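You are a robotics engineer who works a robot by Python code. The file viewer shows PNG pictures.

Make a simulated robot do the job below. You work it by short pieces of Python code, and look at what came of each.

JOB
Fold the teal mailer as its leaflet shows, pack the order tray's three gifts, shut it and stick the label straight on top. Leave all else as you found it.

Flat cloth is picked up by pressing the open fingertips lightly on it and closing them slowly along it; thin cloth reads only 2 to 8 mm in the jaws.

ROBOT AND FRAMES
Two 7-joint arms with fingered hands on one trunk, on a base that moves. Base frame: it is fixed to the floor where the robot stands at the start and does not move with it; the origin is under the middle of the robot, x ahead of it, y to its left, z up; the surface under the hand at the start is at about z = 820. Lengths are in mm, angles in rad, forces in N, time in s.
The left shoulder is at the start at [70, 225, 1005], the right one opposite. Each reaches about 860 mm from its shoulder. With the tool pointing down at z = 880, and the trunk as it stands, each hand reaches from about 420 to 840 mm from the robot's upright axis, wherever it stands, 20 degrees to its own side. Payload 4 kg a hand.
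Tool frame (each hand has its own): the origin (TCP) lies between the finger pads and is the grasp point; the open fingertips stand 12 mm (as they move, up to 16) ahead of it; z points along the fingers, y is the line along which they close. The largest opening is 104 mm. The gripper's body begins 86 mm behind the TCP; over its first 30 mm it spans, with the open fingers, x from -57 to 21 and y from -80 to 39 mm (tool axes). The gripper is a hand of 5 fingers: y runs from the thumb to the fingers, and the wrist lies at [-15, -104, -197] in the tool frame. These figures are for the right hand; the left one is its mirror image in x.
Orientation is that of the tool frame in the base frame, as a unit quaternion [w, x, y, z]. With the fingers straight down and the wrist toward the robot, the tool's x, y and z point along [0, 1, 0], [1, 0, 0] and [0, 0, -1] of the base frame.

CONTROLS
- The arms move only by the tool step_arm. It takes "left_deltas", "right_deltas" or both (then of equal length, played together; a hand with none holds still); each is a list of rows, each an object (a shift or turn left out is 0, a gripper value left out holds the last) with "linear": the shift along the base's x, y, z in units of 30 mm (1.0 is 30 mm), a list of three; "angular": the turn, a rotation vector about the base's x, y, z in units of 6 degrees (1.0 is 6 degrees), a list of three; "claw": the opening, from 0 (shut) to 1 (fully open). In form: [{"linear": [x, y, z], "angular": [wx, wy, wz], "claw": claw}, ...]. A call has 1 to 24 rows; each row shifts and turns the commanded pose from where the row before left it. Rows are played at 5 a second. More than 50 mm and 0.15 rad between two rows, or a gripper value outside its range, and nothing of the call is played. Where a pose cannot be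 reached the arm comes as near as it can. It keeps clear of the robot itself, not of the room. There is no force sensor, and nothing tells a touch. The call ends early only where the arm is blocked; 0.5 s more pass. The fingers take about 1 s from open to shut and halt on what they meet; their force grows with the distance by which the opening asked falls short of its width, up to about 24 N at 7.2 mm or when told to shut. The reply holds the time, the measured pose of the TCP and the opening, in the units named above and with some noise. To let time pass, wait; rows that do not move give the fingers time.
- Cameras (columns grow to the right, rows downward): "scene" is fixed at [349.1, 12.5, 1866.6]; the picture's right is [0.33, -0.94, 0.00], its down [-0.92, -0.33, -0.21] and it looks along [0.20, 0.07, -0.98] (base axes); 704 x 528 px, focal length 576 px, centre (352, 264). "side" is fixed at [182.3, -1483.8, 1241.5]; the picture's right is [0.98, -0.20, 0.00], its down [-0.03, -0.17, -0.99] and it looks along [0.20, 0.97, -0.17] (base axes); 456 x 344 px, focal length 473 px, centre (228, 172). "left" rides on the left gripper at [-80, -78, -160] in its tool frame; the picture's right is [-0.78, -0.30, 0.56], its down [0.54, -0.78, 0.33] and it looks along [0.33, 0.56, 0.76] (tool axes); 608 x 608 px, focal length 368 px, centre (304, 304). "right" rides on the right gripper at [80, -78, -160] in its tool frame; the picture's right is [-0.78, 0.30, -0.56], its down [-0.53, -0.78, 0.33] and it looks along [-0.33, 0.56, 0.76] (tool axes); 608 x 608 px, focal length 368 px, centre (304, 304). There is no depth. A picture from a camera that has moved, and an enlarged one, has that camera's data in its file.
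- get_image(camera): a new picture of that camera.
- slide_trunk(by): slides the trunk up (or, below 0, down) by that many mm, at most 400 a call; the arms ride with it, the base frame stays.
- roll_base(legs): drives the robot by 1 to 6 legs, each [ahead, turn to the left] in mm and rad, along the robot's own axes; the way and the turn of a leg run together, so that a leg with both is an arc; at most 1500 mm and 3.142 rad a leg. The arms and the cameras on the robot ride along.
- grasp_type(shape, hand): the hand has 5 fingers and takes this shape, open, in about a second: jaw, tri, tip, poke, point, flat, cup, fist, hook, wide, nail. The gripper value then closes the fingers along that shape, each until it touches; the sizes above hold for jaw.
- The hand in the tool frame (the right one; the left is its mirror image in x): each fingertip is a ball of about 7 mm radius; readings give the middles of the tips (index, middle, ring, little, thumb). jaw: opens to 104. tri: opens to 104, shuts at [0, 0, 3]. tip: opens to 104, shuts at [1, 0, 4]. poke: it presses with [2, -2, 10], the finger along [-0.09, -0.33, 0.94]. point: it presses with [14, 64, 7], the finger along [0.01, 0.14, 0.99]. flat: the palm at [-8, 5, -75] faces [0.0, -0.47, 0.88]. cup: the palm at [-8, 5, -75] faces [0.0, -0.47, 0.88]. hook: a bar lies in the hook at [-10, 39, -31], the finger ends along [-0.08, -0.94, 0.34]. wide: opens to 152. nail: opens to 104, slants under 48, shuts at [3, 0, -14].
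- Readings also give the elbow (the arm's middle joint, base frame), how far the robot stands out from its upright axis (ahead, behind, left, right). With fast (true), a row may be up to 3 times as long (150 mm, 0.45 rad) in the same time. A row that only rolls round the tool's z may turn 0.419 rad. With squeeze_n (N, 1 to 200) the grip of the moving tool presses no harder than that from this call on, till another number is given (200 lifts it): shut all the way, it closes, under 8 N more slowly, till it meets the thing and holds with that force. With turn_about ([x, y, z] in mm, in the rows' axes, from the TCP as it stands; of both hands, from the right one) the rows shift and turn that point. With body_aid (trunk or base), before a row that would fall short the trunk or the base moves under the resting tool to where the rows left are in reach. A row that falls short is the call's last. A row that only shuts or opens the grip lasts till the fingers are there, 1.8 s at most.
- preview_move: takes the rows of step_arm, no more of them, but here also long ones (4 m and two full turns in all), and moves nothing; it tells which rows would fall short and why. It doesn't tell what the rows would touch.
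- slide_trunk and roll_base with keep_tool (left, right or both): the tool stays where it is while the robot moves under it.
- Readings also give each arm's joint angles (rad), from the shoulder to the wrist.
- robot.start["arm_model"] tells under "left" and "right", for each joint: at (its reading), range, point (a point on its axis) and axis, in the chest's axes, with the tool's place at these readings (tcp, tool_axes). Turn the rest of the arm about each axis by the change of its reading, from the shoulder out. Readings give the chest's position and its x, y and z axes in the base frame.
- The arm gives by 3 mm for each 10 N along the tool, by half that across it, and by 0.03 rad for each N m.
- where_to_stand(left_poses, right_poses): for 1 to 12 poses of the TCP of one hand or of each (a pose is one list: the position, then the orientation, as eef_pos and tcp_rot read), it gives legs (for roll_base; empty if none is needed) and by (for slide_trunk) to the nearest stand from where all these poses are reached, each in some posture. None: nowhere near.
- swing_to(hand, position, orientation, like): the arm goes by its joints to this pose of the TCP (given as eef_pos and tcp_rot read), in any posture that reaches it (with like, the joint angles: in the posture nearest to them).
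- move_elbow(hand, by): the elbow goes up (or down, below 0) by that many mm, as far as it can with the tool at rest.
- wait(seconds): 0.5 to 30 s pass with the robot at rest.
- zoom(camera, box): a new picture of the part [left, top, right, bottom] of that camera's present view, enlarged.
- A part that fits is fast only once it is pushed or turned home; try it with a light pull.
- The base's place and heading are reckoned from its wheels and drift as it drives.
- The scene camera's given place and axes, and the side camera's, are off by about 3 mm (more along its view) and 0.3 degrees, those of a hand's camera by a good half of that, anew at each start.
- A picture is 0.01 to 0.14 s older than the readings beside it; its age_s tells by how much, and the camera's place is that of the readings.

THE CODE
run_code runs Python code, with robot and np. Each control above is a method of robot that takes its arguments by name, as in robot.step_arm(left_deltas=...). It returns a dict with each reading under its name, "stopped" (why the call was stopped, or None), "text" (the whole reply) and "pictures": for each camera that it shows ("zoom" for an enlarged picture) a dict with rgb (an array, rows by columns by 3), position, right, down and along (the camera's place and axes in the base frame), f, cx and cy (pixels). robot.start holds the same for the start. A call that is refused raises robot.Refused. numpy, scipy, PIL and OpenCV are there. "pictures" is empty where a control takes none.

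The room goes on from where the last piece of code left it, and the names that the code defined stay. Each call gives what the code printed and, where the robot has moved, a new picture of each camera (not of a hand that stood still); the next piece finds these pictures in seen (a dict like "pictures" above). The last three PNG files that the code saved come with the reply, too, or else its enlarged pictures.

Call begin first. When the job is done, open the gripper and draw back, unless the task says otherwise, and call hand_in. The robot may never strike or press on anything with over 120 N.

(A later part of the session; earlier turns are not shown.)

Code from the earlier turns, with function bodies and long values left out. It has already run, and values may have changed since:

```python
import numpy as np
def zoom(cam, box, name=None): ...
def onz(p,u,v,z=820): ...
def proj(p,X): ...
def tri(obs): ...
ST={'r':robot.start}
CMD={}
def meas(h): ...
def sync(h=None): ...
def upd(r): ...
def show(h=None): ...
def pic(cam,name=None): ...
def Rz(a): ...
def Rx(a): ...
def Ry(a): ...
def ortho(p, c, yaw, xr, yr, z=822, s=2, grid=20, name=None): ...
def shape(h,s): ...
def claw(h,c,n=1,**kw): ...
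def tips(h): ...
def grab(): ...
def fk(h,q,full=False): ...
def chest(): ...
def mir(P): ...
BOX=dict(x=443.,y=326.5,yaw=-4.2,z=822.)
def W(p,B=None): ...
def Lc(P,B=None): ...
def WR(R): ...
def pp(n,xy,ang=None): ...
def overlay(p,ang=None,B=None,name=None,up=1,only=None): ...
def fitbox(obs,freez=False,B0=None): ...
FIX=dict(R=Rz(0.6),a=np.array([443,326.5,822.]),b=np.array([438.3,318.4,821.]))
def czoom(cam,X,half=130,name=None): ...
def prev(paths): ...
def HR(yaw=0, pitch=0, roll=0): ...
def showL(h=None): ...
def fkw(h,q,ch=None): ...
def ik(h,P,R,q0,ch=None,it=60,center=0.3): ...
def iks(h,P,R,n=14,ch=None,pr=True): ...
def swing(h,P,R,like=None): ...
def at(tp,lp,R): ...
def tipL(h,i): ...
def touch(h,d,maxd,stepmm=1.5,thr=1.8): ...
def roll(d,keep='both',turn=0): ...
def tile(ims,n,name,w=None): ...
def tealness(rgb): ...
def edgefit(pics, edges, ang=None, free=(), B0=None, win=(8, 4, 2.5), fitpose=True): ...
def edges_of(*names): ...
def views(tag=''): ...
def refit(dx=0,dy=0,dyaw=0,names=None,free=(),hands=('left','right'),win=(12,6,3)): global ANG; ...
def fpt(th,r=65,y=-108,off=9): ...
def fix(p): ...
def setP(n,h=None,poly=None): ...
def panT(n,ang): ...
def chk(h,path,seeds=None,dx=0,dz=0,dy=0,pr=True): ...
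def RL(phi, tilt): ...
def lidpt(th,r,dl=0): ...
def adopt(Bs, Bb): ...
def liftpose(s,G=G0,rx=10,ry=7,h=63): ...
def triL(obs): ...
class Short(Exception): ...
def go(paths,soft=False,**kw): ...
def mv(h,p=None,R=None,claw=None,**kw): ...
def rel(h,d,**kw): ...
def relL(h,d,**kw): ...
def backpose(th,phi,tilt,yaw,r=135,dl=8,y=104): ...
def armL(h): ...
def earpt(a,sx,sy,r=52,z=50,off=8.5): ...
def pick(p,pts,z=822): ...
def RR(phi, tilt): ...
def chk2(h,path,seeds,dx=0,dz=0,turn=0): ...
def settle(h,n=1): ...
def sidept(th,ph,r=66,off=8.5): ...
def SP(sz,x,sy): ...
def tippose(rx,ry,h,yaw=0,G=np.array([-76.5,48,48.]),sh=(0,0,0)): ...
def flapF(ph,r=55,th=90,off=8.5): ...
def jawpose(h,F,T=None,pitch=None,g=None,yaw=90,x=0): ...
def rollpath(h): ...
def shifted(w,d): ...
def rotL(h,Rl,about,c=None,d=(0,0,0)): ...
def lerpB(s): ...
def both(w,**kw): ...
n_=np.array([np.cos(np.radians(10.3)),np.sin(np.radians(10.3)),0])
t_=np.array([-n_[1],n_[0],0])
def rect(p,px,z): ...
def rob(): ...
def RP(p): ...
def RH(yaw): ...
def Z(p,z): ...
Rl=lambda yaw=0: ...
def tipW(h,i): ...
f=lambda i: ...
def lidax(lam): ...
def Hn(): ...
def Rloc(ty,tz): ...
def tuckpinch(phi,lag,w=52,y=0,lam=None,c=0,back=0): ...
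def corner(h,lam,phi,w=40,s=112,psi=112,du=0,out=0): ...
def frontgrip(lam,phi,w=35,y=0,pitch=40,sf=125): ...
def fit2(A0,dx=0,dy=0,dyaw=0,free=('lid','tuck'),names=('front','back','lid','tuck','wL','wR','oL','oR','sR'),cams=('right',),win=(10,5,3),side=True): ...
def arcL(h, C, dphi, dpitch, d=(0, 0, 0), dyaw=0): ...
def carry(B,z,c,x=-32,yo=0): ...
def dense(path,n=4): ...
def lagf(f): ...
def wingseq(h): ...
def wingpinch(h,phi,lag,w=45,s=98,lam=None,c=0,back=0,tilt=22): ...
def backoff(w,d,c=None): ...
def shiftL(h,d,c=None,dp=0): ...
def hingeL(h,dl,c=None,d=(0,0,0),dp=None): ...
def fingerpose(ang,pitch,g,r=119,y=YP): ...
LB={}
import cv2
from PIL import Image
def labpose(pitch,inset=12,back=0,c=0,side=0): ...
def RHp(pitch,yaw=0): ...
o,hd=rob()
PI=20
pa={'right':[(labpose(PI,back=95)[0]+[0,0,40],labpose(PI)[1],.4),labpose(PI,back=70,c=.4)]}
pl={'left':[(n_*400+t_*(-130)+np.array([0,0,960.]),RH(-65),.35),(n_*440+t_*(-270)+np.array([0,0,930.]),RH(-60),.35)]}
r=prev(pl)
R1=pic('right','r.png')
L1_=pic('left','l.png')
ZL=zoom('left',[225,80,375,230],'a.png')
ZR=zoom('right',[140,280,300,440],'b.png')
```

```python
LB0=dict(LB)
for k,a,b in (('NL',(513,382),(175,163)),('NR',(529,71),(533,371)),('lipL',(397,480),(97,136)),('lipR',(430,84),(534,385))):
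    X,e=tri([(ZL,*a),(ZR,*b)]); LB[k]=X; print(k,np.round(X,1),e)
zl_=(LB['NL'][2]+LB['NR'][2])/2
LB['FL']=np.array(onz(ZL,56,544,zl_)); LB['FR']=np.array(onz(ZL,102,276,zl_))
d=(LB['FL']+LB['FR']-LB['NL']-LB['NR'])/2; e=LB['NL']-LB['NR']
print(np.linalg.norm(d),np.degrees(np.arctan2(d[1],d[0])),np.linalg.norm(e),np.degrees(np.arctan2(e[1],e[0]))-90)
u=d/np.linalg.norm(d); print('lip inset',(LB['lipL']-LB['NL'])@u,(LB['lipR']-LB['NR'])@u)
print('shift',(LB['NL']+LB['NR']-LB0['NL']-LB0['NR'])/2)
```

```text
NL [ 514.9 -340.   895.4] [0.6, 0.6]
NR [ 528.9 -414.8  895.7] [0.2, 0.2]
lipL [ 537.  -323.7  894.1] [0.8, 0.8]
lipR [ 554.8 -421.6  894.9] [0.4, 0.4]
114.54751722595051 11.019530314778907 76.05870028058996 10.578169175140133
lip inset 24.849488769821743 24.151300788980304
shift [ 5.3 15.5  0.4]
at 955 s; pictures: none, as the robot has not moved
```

```python
yawL=10.8; PI=15
go({'right':[labpose(PI,inset=14,back=35,c=.3,side=1),labpose(PI,inset=14,c=.3,side=1)]},step=8,astep=0.06); show('right')
go({'right':[labpose(PI,inset=14,c=.12,side=1)]},step=3); show('right')
for i in (0,1,4): print(np.round(Rz(-yawL)@(tipW('right',i)-(LB['NL']+LB['NR'])/2),1))
zoom('side',[225,195,345,285],'a.png')
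zoom('left',[225,20,465,260],'b.png')
```

```text
right pos [ 532.4 -375.1  894.2] err [ 0.3 -0.6 -2.3] roterr(deg) [-0.1 -0.1  0.2] grip 31.1 jaw t 958.2
right pos [ 532.4 -375.1  894.2] err [ 0.3 -0.6 -2.3] roterr(deg) [-0.1 -0.  -0.1] grip 13.3 jaw t 959.4
[17.6  5.9  9.9]
[ 16.3 -10.8  10.6]
[ 10.2   0.3 -15.4]
at 959 s; pictures: scene, right, side, a.png, b.png
```

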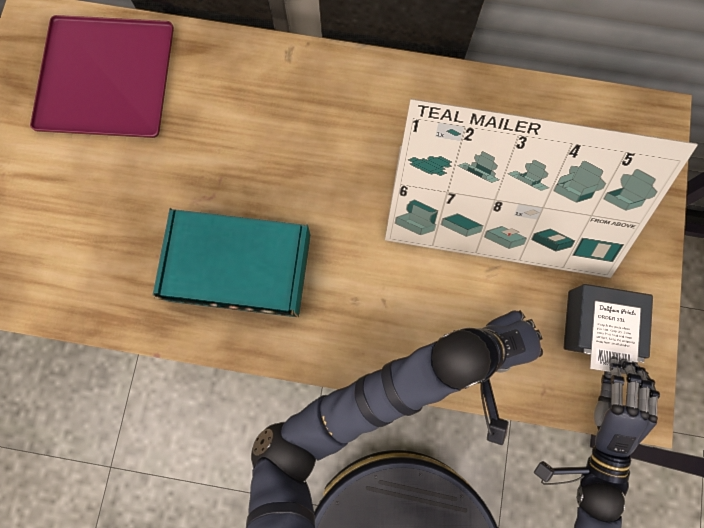

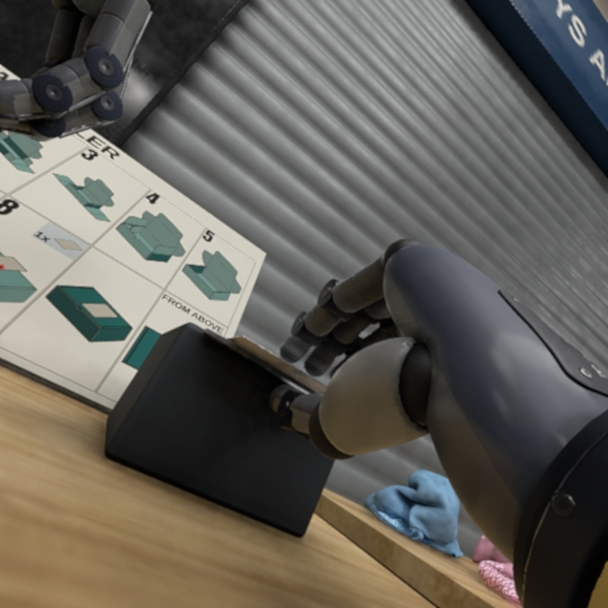

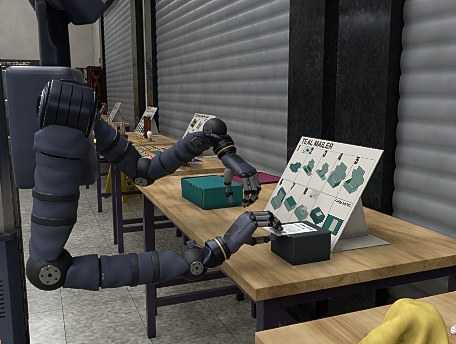

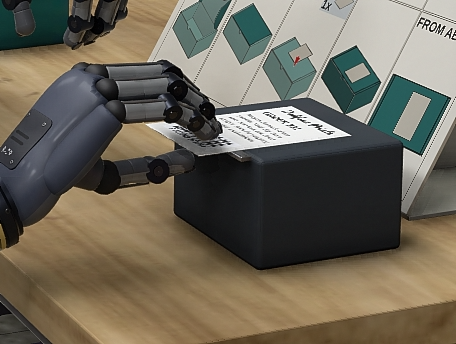

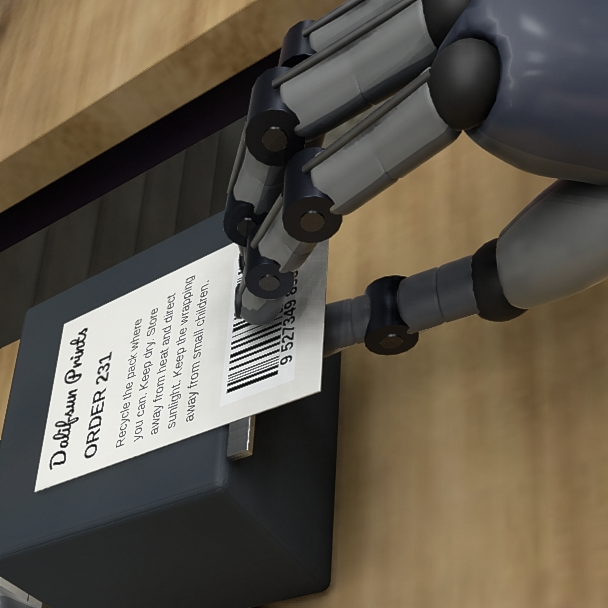

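```python
w=labpose(PI,inset=14,c=.12,side=1); w=(w[0]+[0,0,3],w[1],.12)
go({'right':[w]},step=2); show('right')
claw('right',0,squeeze_n=6); show('right'); print(np.round(tips('right'),1))
zoom('side',[225,195,345,285],'a.png')
go({'right':[(w[0]+[0,0,12],w[1],0)]},step=3); show('right')
zoom('side',[225,195,345,285],'b.png')
zoom('left',[225,20,465,260],'c.png')
```

```text
right pos [ 532.4 -374.9  897.7] err [ 0.3 -0.4 -1.8] roterr(deg) [-0.1 -0.   0.1] grip 12.8 jaw t 960.1
right pos [ 532.4 -374.9  898. ] err [ 0.3 -0.4 -1.5] roterr(deg) [-0.1 -0.2 -0.1] grip 0.0 jaw t 961.2
[[  6.4   4.6   3.7]
 [-10.5   6.1   2.6]
 [-28.6   3.3   0.8]
 [-42.    4.1 -12.5]
 [  0.5  -7.6   2.8]]
right pos [ 531.9 -375.5  909.7] err [-0.2 -1.  -1.8] roterr(deg) [-0.2  0.  -0.1] grip 0.0 jaw t 962.5
at 963 s; pictures: scene, right, side, a.png, b.png, c.png
```

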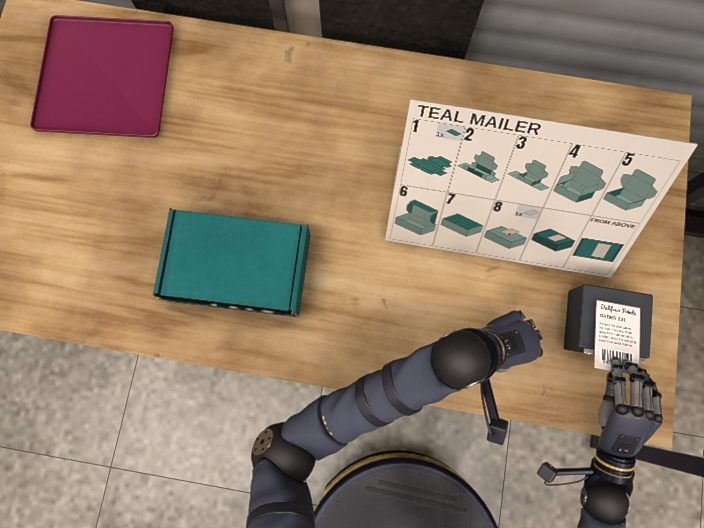

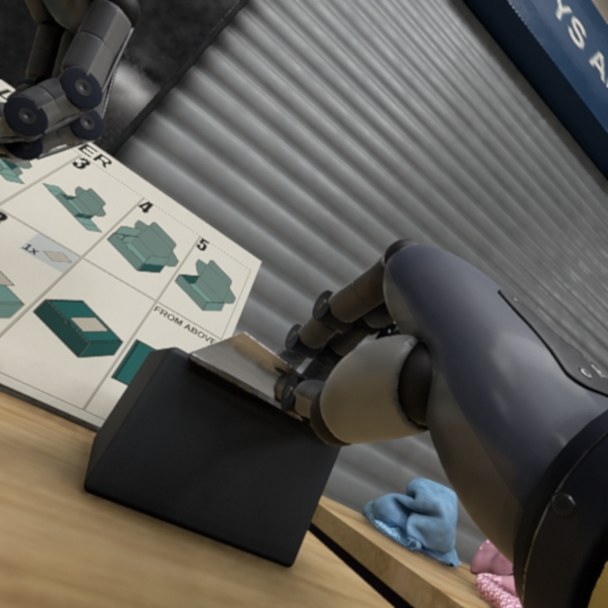

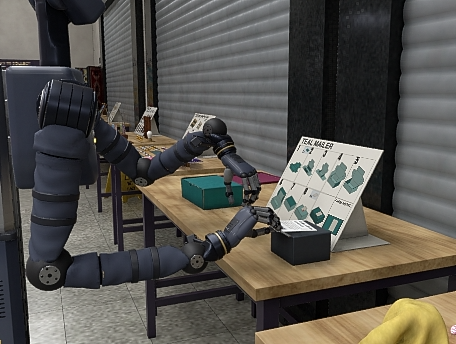

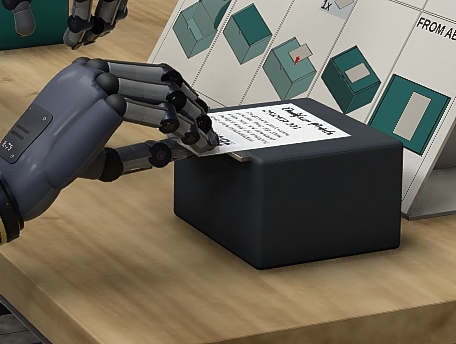

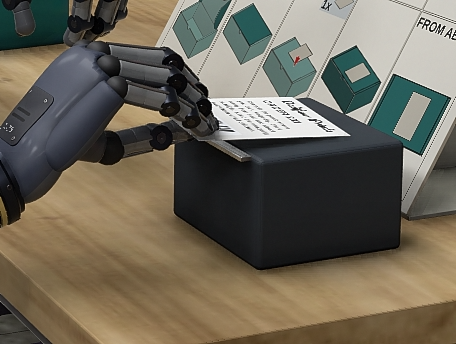

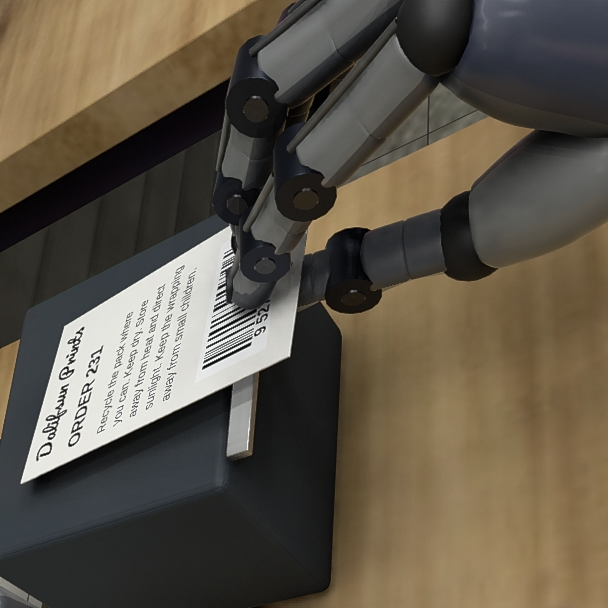

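```python
go({'right':[(w[0]+[0,0,35],w[1],0)]},step=4); show('right')
go({'right':[(w[0]+[0,0,65],w[1],0)]},step=6); show('right')
upd(robot.wait(seconds=1))
Sd=fix(zoom('side',[235,175,355,265],'a.png'))
Sc=fix(zoom('scene',[580,280,700,390],'b.png'))
ZL=zoom('left',[120,40,360,280],'c.png')
```

```text
right pos [ 533.  -373.   933.5] err [ 0.9  1.5 -1. ] roterr(deg) [-0.1 -0.   0.1] grip 0.0 jaw t 964.1
right pos [ 532.9 -374.   963.9] err [ 0.8  0.5 -0.6] roterr(deg) [-0.1 -0.   0.1] grip 0.0 jaw t 965.6
at 967 s; pictures: scene, right, side, a.png, b.png, c.png
```

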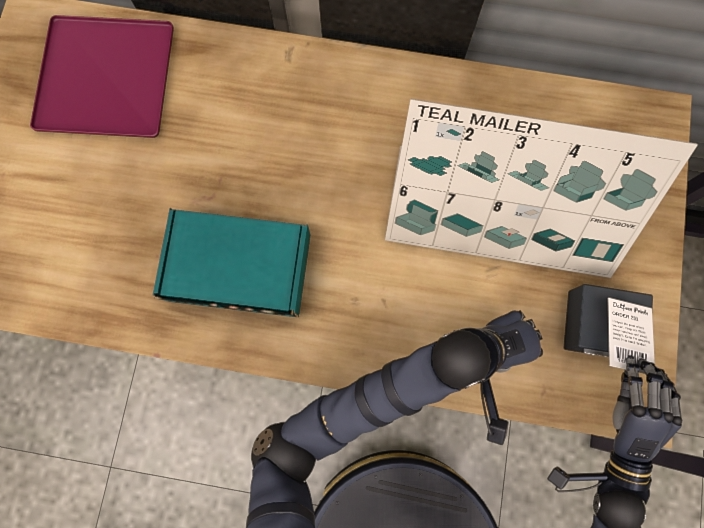

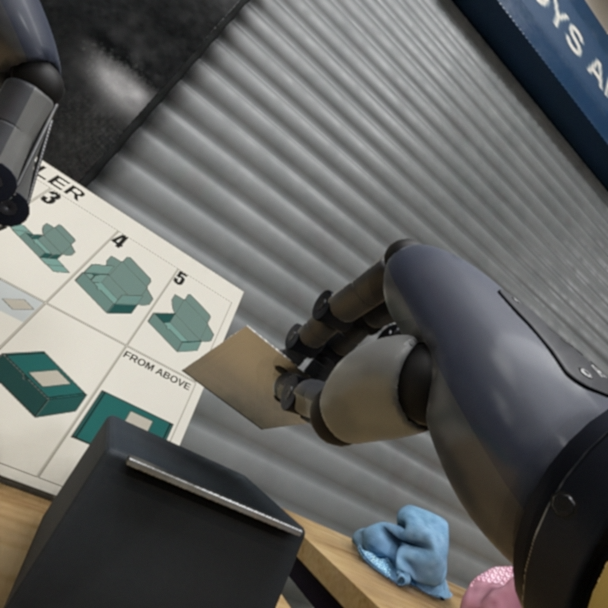

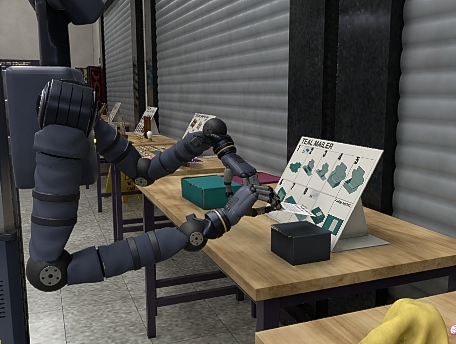

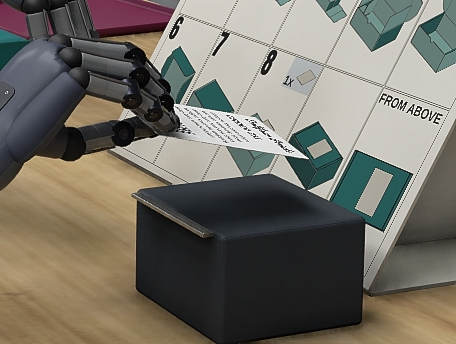

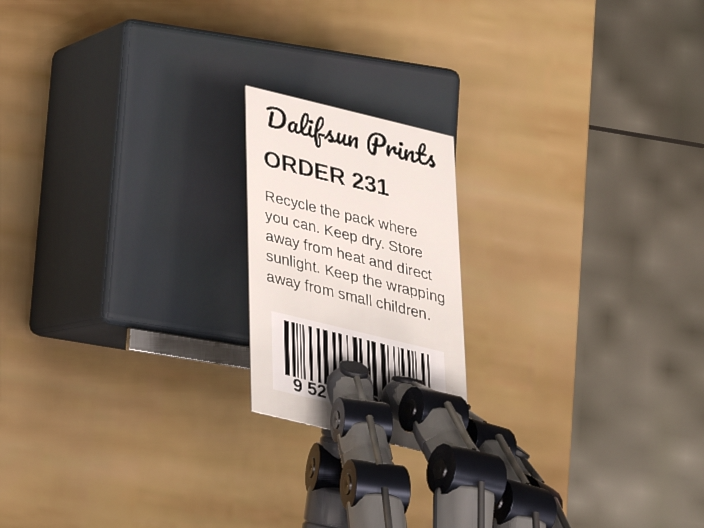

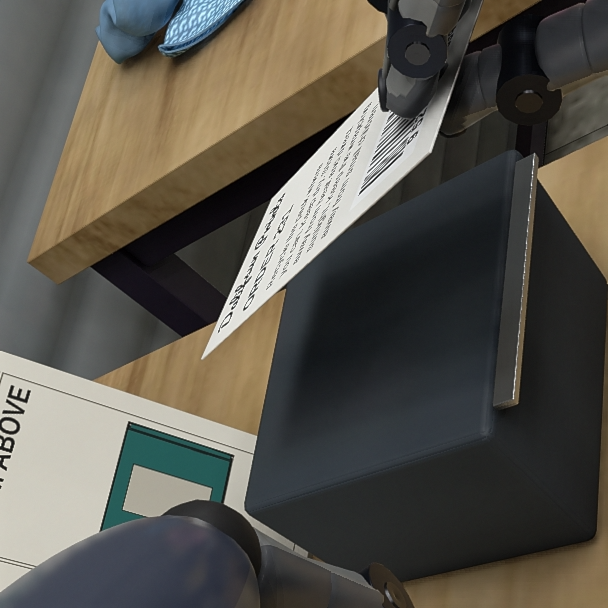

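```python
ZR=zoom('right',[170,300,320,450],'a.png')
```

```text
at 967 s; pictures: a.png
```

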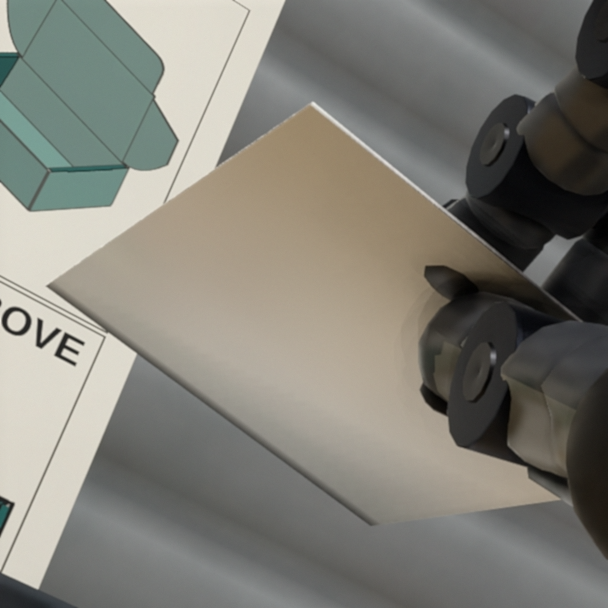

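```python
from scipy.optimize import least_squares
from scipy.spatial.transform import Rotation as Ro
LC={'FL':np.array([57.25,38,0]),'FR':np.array([57.25,-38,0]),'NL':np.array([-57.25,38,0]),'NR':np.array([-57.25,-38,0])}
def fitlab(obs,P0,R0):
    def f(x):
        R=Ro.from_rotvec(x[3:]).as_matrix()@R0; P=P0+x[:3]
        return np.concatenate([(np.array(proj(p,P+R@LC[k]))-np.array(uv))*wt for p,k,uv,wt in obs])
    s=least_squares(f,np.zeros(6)); R=Ro.from_rotvec(s.x[3:]).as_matrix()@R0
    return P0+s.x[:3],R,np.round(s.fun,1)
Pm,Rm=meas('right')[:2]
obs=[(ZR,'FL',(47,287),.5),(ZR,'FR',(372,525),.5),(ZR,'NL',(313,102),.5),(ZL,'FL',(202,360),1),(ZL,'FR',(271,200),1),(ZL,'NL',(431,152),1)]
Pl_,Rl_,res=fitlab(obs,Pm+Rm[:,2]*46,Rz(yawL)@Ry(12))
print(res); print(np.round(Pl_,1),np.round(Ro.from_matrix(Rl_).as_euler('ZYX',degrees=True),1))
HP,HRm=Rm.T@(Pl_-Pm),Rm.T@Rl_; print(np.round(HP,1)); print(np.round(HRm,3))
for k,uv in (('FL',(245,85)),('FR',(454,136)),('NL',(251,411))):
    X=Pl_+Rl_@LC[k]; print(k,np.round(X,1),np.round(X-np.array(onz(Sc,*uv,X[2])),1))
```

```text
[-3.4 -0.4 -2.6  0.1 -3.2  1.7  0.8 -3.7  0.2 -2.1 -1.2 -2.7]
[ 578.5 -368.4  950.4] [ 9.7 13.7  8.1]
[-2.8 -0.8 47.6]
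[[-0.   1.  -0.1]
 [ 0.   0.1  1. ]
 [ 1.   0.  -0. ]]
FL [ 628.2 -321.8  942. ] [ 9.  13.4  0. ]
FR [ 638.4 -396.4  931.7] [ 8.6 14.   0. ]
NL [ 518.6 -340.5  969.2] [ 9.  13.6  0. ]
at 967 s; pictures: none, as the robot has not moved
```

```python
ZT=75.5   # lid top near the far edge, box frame
def labplace(pitch,up=0,xf=58.7,y=-20,dyaw=0,roll=0):
    Rl=Rz(BOX['yaw']+dyaw)@Ry(pitch)@Rx(roll); Pf=W([xf,y,ZT+up]); P=Pf-Rl@np.array([57.25,0,0])
    R=Rl@HRm.T; return (P-R@HP,R,0)
o,hd=rob()
for nn,tt,dz in ((0,270,0),(-20,300,0),(0,330,0),(20,300,0),(0,300,-60),(0,300,60)):
    dv=Rz(-hd)@(n_*nn+t_*tt-o)
    r1=chk('right',[labplace(18,60),labplace(18)],seeds=[np.array(ST['r']['right_joint angles'])],dx=dv[0],dy=dv[1],dz=dz,pr=False)[0]
    r2=chk('left',[(W([55,-20,150]),HR(-85)),(W([55,-20,85]),HR(-85)),(W([-45,-45,85]),HR(-85))],seeds=[np.array([1.03,0.99,-1.03,1.61,-1.37,1.2,2.26])],dx=dv[0],dy=dv[1],dz=dz,pr=False)[0]
    print(nn,tt,dz,'R',np.round(r1[1],2),round(min(r1[3])),np.round(r1[2][-1],1),'L',np.round(r2[1],2),np.round(r2[2][1],1))
```

```text
0 270 0 R [0.3 0.4] 68 [-0.4  0.  -0.3  2.   0.2  0.2 -0.5] L [0.3 0.3 0. ] [ 1.4  0.2 -1.6  1.2 -1.4  0.9  2.6]
-20 300 0 R [0.3 0.4] 61 [-0.3  0.  -0.2  2.   0.1  0.2 -0.3] L [0.4 0.4 0.1] [ 1.4  0.1 -1.6  1.  -1.4  0.9  2.6]
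0 330 0 R [0.3 0.5] 68 [-0.4  0.1 -0.2  2.1  0.1  0.2 -0.2] L [0.3 0.3 0. ] [ 1.4  0.1 -1.6  1.1 -1.4  0.9  2.7]
20 300 0 R [0.2 0.4] 74 [-0.4  0.1 -0.3  2.1  0.2  0.2 -0.4] L [0.2 0.2 0. ] [ 1.3  0.2 -1.5  1.3 -1.6  0.9  2.8]
0 300 -60 R [0.1 0.3] 0 [-0.4  0.  -0.2  2.2 -0.6 -0.   0.4] L [ 0.3  0.3 -1. ] [ 1.6  0.2 -1.7  1.2 -1.3  0.9  2.7]
0 300 60 R [0.5 0.7] 129 [-0.3  0.2 -0.4  1.9  0.6  0.5 -0.7] L [0.3 0.4 0.1] [ 1.2  0.1 -1.5  1.1 -1.5  0.8  2.6]
at 967 s; pictures: none, as the robot has not moved
```

```python
sync('left')
Rr=CMD['right'][1]
pa={'right':[(CMD['right'][0]+[-30,0,30],Rr,0),(RP([450,-220,1000]),Rr,0)],'left':[(RP([480,120,1010]),RH(-80),.35),(RP([400,300,1020]),RH(-80),.35)]}
r=prev(pa); assert r['text'].startswith('every row')
go(pa,step=15,astep=0.1); showL('left'); showL('right')
r=robot.slide_trunk(by=40); upd(r)
o,hd=rob(); a=np.radians(100.3-hd); print(a, o@t_)
r=robot.roll_base(legs=[[0,float(a)],[float(300-o@t_+15),0],[0,-1.571]]); upd(r); sync('left'); sync('right'); print(r['stopped'], r['robot x, y, heading'])
o,hd=rob(); print(o@n_,o@t_,hd)
```

```text
every row is in reach
left fingertips at the last pose, as now bent (base frame): [[325.0, 68.0, 1017.0], [342.0, 73.0, 1017.0], [358.0, 77.0, 1021.0], [372.0, 80.0, 1033.0], [315.0, 118.0, 1018.0]]
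right fingertips at the last pose, as now bent (base frame): [[448.0, -406.0, 1002.0], [451.0, -424.0, 1003.0], [449.0, -440.0, 999.0], [442.0, -457.0, 1005.0], [445.0, -412.0, 991.0]]
left loc [-191.  -146.8  200.7] err [-3.  -1.   2.7] rot [-0.1 -0.2  0.3] grip 37.3 q [0.37, 1.04, 0.0, 2.04, -1.37, 1.69, 2.4]
right loc [-190.4 -666.4  176.6] err [ 1.3  1.8 -1.4] rot [-0.  -0.1  0.2] grip 0.0 q [-0.51, 0.07, 0.04, 2.28, -0.07, 0.19, 0.16]
1.6145652397503125 -247.04728818668013
None [-144.9, 286.6, 0.211]
-91.32022714422438 307.88989284211215 12.08940947726037
at 986 s; pictures: scene, right, left, side
```

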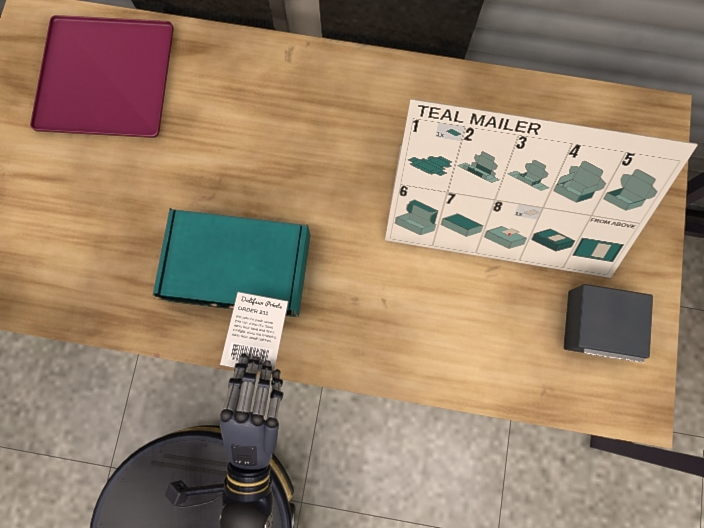

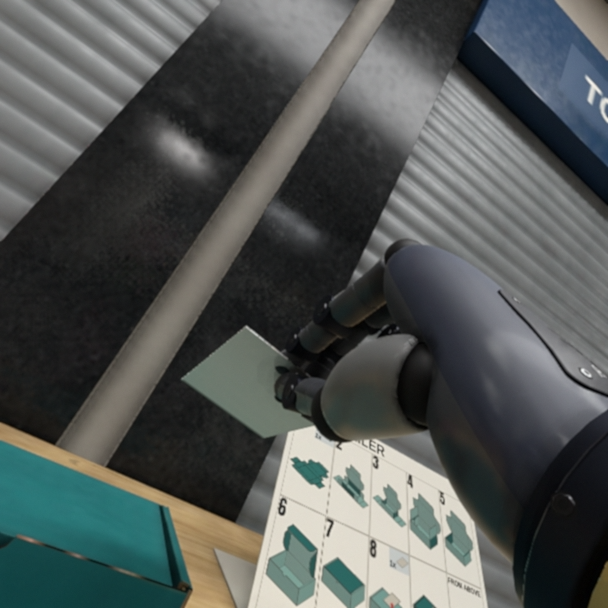

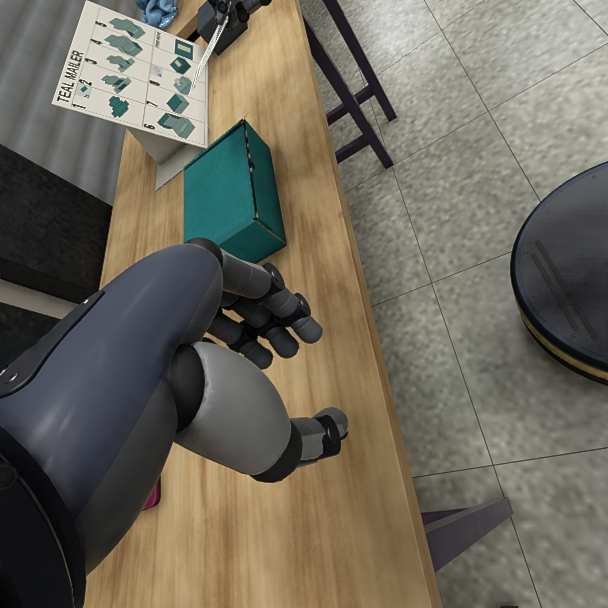

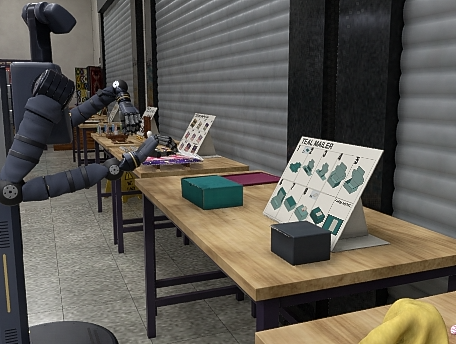

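```python
shape('left','poke')
r=robot.roll_base(legs=[[80,0]]); upd(r); sync('left'); sync('right'); print(r['robot x, y, heading'])
pa={'left':[(W([0,220,190]),HR(-90),None),(W([40,130,160]),HR(-90),None)]}
r=prev(pa); assert r['text'].startswith('every row')
go(pa,step=28,astep=0.12); showL('left'); showL('right'); print(np.round(tips('left')[0],1))
p=pic('left','l.png'); Lb=p
ortho(p,W([0,0,76]),BOX['yaw'],(-110,110),(-150,150),z=898,s=3,grid=10,name='a.png')
Sc=czoom('scene',W([0,0,76]),190,'b0.png')
ortho(Sc,W([0,0,76]),BOX['yaw'],(-110,110),(-150,150),z=898,s=3,grid=10,name='b.png')
```

```text
left poke [[-1.8, 5.7, 4.9], [8.9, -2.9, -46.2], [24.7, -6.0, -51.3], [38.7, -9.6, -57.4], [-8.6, -0.3, -40.3]] 0.2
[-69.7, 302.0, 0.211]
every row is in reach
left fingertips at the last pose, as now bent (base frame): [[482.0, 416.0, 978.0], [492.0, 422.0, 1028.0], [507.0, 429.0, 1036.0], [518.0, 433.0, 1043.0], [478.0, 418.0, 1022.0]]
left loc [ 43.9 130.2 157.8] err [ 3.9  0.2 -2.2] rot [-0.1 -0.   0.1] grip 0.2 q [0.96, 0.2, -0.73, 1.35, -1.92, 1.52, 2.38]
right loc [-76.3 -84.7 216.7] err [ 1.1 -0.5 -0.4] rot [0.1 0.1 0.2] grip 0.0 q [-0.51, 0.07, 0.04, 2.28, -0.09, 0.2, 0.18]
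[-1.5 -0.1  2.7]
at 992 s; pictures: scene, right, left, side, a.png, b0.png, b.png
```

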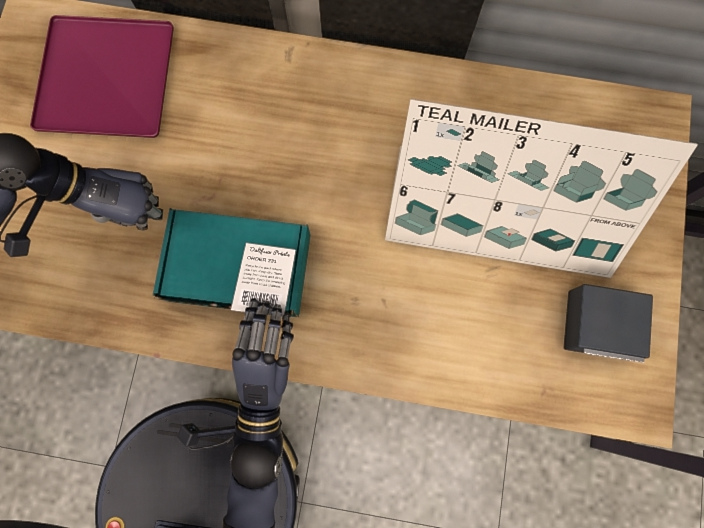

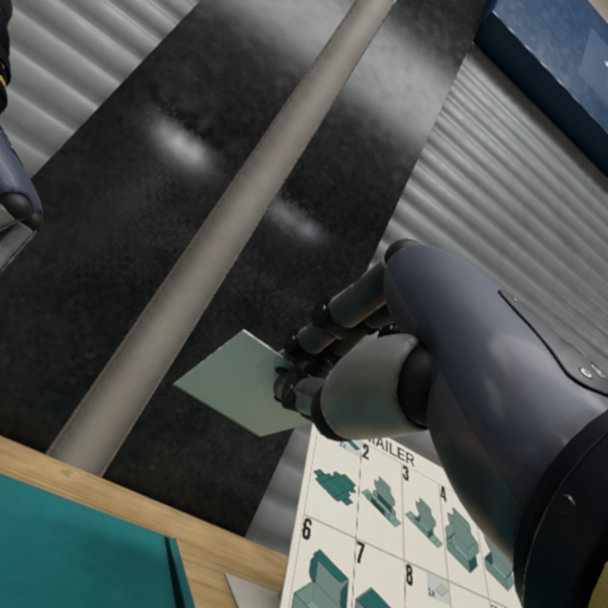

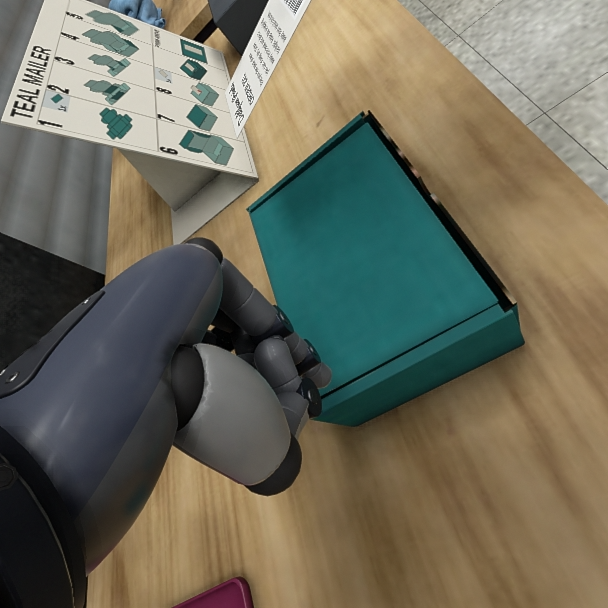

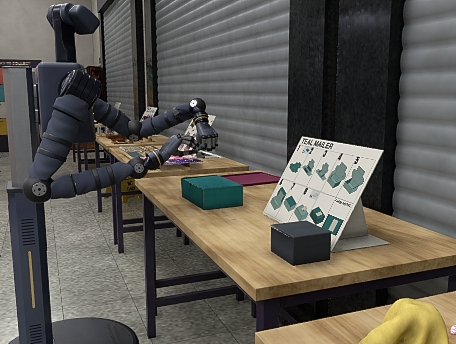

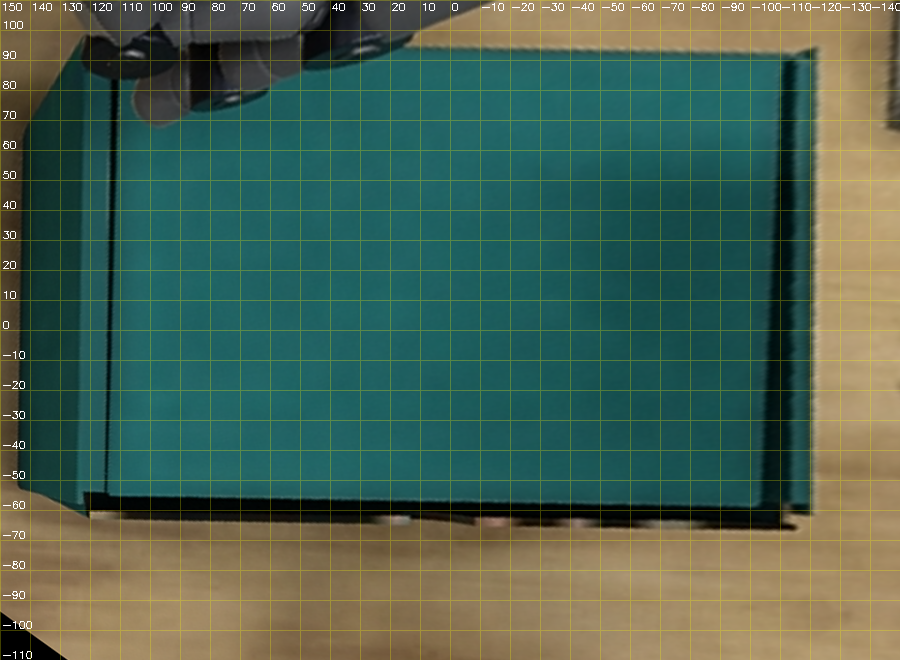

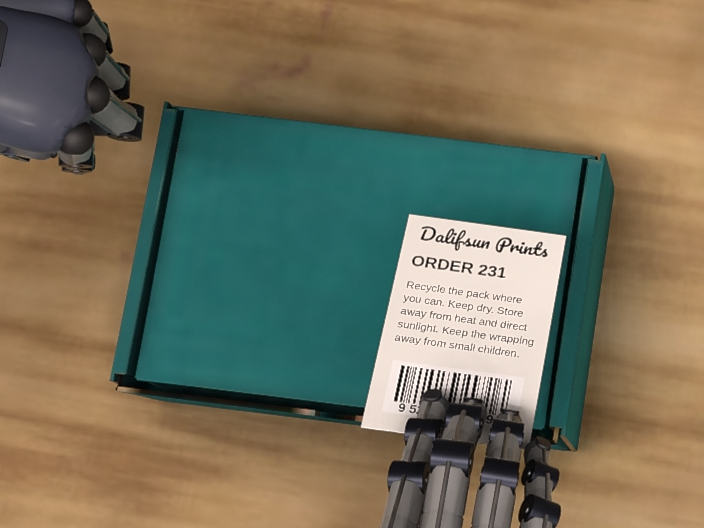

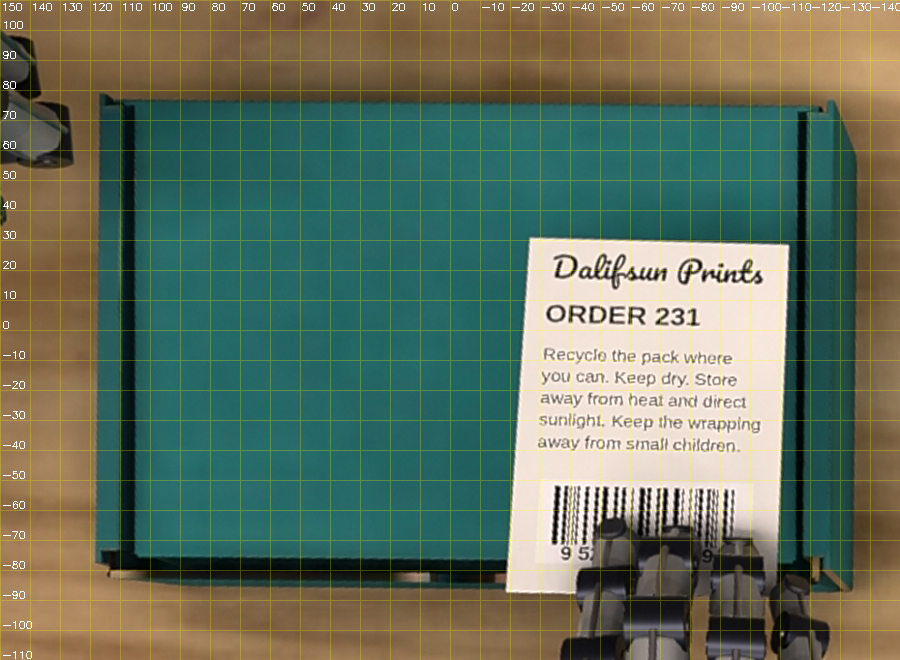

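```python
cs_=W([-2.5,-5,0]); ch_=W([15,1.3,0])
FIX['b'][:2]+=(ch_-cs_)[:2]; BOX.update(x=float(ch_[0]),y=float(ch_[1]),yaw=BOX['yaw']-0.65)
from scipy.ndimage import map_coordinates, gaussian_filter
def labfit(ps,P0,R0,wins=(14,7,3),near=0.25,name=None,flat=None):
    P,R=P0.copy(),R0.copy()
    segs=[('FL','FR',.06,.94),('NL','FL',.04,.96),('NR','FR',near,.96)]+([('NL','NR',.06,.94)] if near<0.1 else [])
    for win in wins:
        ob=[]
        for p in ps:
            g=gaussian_filter(p['rgb'].astype(float),(1,1,0)); Hh,Ww=g.shape[:2]
            for a,b,s0,s1 in segs:
                for s in np.linspace(s0,s1,14):
                    X=LC[a]+(LC[b]-LC[a])*s; uv=np.array(proj(p,P+R@X)); t=np.array(proj(p,P+R@(X+(LC[b]-LC[a])*.01)))-uv; t/=np.linalg.norm(t); nn=np.array([-t[1],t[0]])
                    if not(win+2<uv[0]<Ww-win-2 and win+2<uv[1]<Hh-win-2): continue
                    ks=np.arange(-win,win+.01,.25); pts=uv+ks[:,None]*nn
                    pr=np.stack([map_coordinates(g[...,c],[pts[:,1]-.5,pts[:,0]-.5],order=1) for c in range(3)],1)
                    gr=np.linalg.norm(np.gradient(pr,axis=0),axis=1)*4; j=gr.argmax()
                    if gr[j]>6 and 0<j<len(ks)-1: ob.append((p,X,pts[j],nn,np.linalg.norm(P-p['position'])/p['f']))
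        def f(x):
            if flat is not None: x=np.array([x[0],x[1],0,0,0,x[5]])
            Rr=Ro.from_rotvec(x[3:]).as_matrix()@R
            return np.array([(np.array(proj(p,P+x[:3]+Rr@X))-q)@nn*sc for p,X,q,nn,sc in ob])
        s=least_squares(f,np.zeros(6),loss='soft_l1',f_scale=.5); x=s.x
        if flat is not None: x=np.array([x[0],x[1],0,0,0,x[5]])
        R=Ro.from_rotvec(x[3:]).as_matrix()@R; P=P+x[:3]
    e=Ro.from_matrix(Rz(-BOX['yaw'])@R).as_euler('ZYX',degrees=True)
    print('n',len(ob),'rms mm %.2f'%np.sqrt(np.mean(s.fun**2)),'centre',Lc(P),'yaw,pitch,roll',np.round(e,1),{k:Lc(P+R@LC[k]).tolist() for k in ('FL','FR')})
    if name:
        for i,p in enumerate(ps):
            im=p['rgb'].copy(); q=np.array([proj(p,P+R@LC[k]) for k in ('FL','FR','NR','NL')])
            cv2.polylines(im,[np.round((q-.5)*16).astype(np.int32)],True,(255,0,0),1,cv2.LINE_AA,4); Image.fromarray(im).save(name+'abc'[i]+'.png')
    return P,R
def hzoom(h,X,half):
    p=pic(h); u,v=proj(p,X); d=half*p['f']/np.linalg.norm(X-p['position']); d=min(d,290)
    u=np.clip(u,d,608-d); v=np.clip(v,d,608-d); return zoom(h,[int(u-d),int(v-d),int(u-d)+int(2*d),int(v-d)+int(2*d)])
def labnow(name='f',wins=(20,8,3),cams=('right',)):
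    global HP,HRm
    Pm,Rm=meas('right')[:2]; P0=Pm+Rm@HP; R0=Rm@HRm
    ps=[czoom('scene',P0,150)]+[hzoom(h,P0,85) for h in cams]
    P,R=labfit(ps,P0,R0,wins=wins,name=name)
    HP,HRm=Rm.T@(P-Pm),Rm.T@R
    return P,R
# seed from the hand-read corners
pr_=pic('right'); Pm,Rm=meas('right')[:2]; Scf=czoom('scene',W([-15,-1,76]),190)
P1,R1_,res=fitlab([(pr_,'FL',(173,383),1),(pr_,'FR',(259,437),1),(pr_,'NL',(243,330),1),(Lb,'FL',(237,139),1),(Lb,'FR',(228,90),1)],Pm+Rm@HP,Rm@HRm); print(res)
HP,HRm=Rm.T@(P1-Pm),Rm.T@R1_
P,R=labnow()
```

```text
[-0.4  1.4 -0.7  0.7 -0.9 -0.5  0.1 -3.4 -1.9  1.4]
n 64 rms mm 0.36 centre [-46.1 -83.1 195.2] yaw,pitch,roll [ 0.4 14.   3.8] {'FL': [9.754208546700823, -44.75048271224524, 183.8206847591706], 'FR': [9.069644064792117, -120.5917973106879, 178.9599881578432]}
at 992 s; pictures: fa.png, fb.png
```

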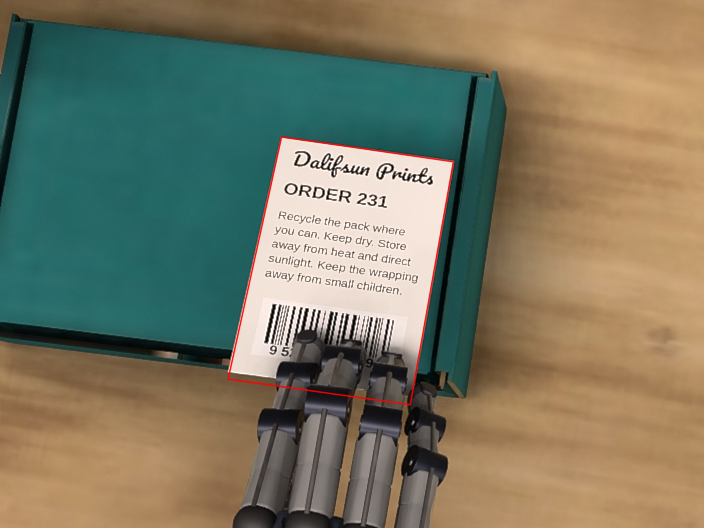

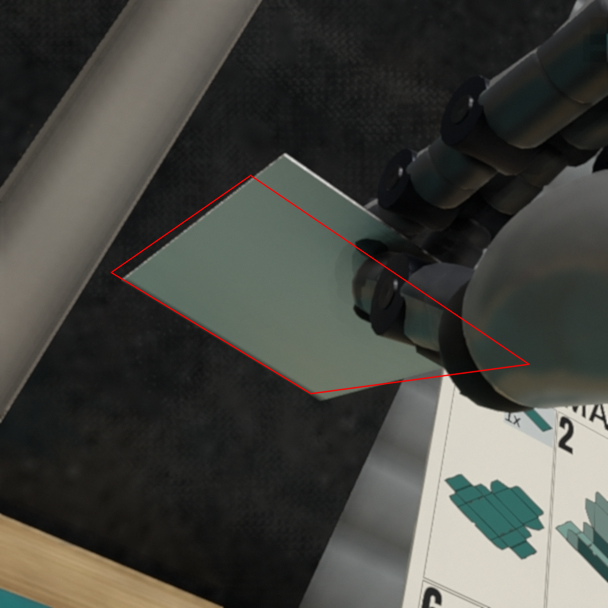

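```python
HP,HRm=Rm.T@(P1-Pm),Rm.T@R1_
print(np.round(Ro.from_matrix(Rz(-BOX['yaw'])@R1_).as_euler('ZYX',degrees=True),1),np.round(HP,1))
pa={'right':[labplace(18,70),labplace(18,20)]}
r=prev({'right':pa['right']+[labplace(18,0)]}); assert r['text'].startswith('every row')
go(pa,step=12,astep=0.05); showL('right')
go({'left':[(W([50,70,135]),HR(-90),None)]},step=20); showL('left')
Pm,Rm=meas('right')[:2]; P0=Pm+Rm@HP; R0=Rm@HRm
Sc=czoom('scene',W([0,-10,76]),150,'a.png'); ZR=zoom('right',[160,300,320,460],'b.png'); ZL=hzoom('left',P0,80); Image.fromarray(ZL['rgb']).save('c.png')
for p in (Sc,ZR,ZL): print({k:np.round(proj(p,P0+R0@LC[k])).tolist() for k in LC})
```

```text
[ 0.4 18.3  4.5] [-1.4 -6.  48.5]
every row is in reach
right fingertips at the last pose, as now bent (base frame): [[456.0, 267.0, 935.0], [459.0, 250.0, 936.0], [460.0, 232.0, 938.0], [453.0, 215.0, 940.0], [453.0, 259.0, 925.0]]
right loc [-39.6 -18.9 130.9] err [ 1.6  0.7 -0.3] rot [0.  0.2 0.1] grip 0.0 q [-0.35, -0.01, -0.12, 1.91, -0.04, 0.39, -0.09]
left loc [ 54.2  68.4 134.4] err [ 4.2 -1.6 -0.6] rot [-0.   0.2  0.2] grip 0.2 q [1.03, 0.03, -0.78, 1.06, -1.96, 1.41, 2.3]
{'FL': [299.0, 109.0], 'FR': [477.0, 130.0], 'NL': [234.0, 344.0], 'NR': [422.0, 368.0]}
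{'FL': [42.0, 321.0], 'FR': [368.0, 523.0], 'NL': [302.0, 111.0], 'NR': [743.0, 422.0]}
{'FL': [221.0, 556.0], 'FR': [146.0, 358.0], 'NL': [558.0, 224.0], 'NR': [399.0, 33.0]}
at 997 s; pictures: scene, right, left, side, a.png, b.png, c.png
```

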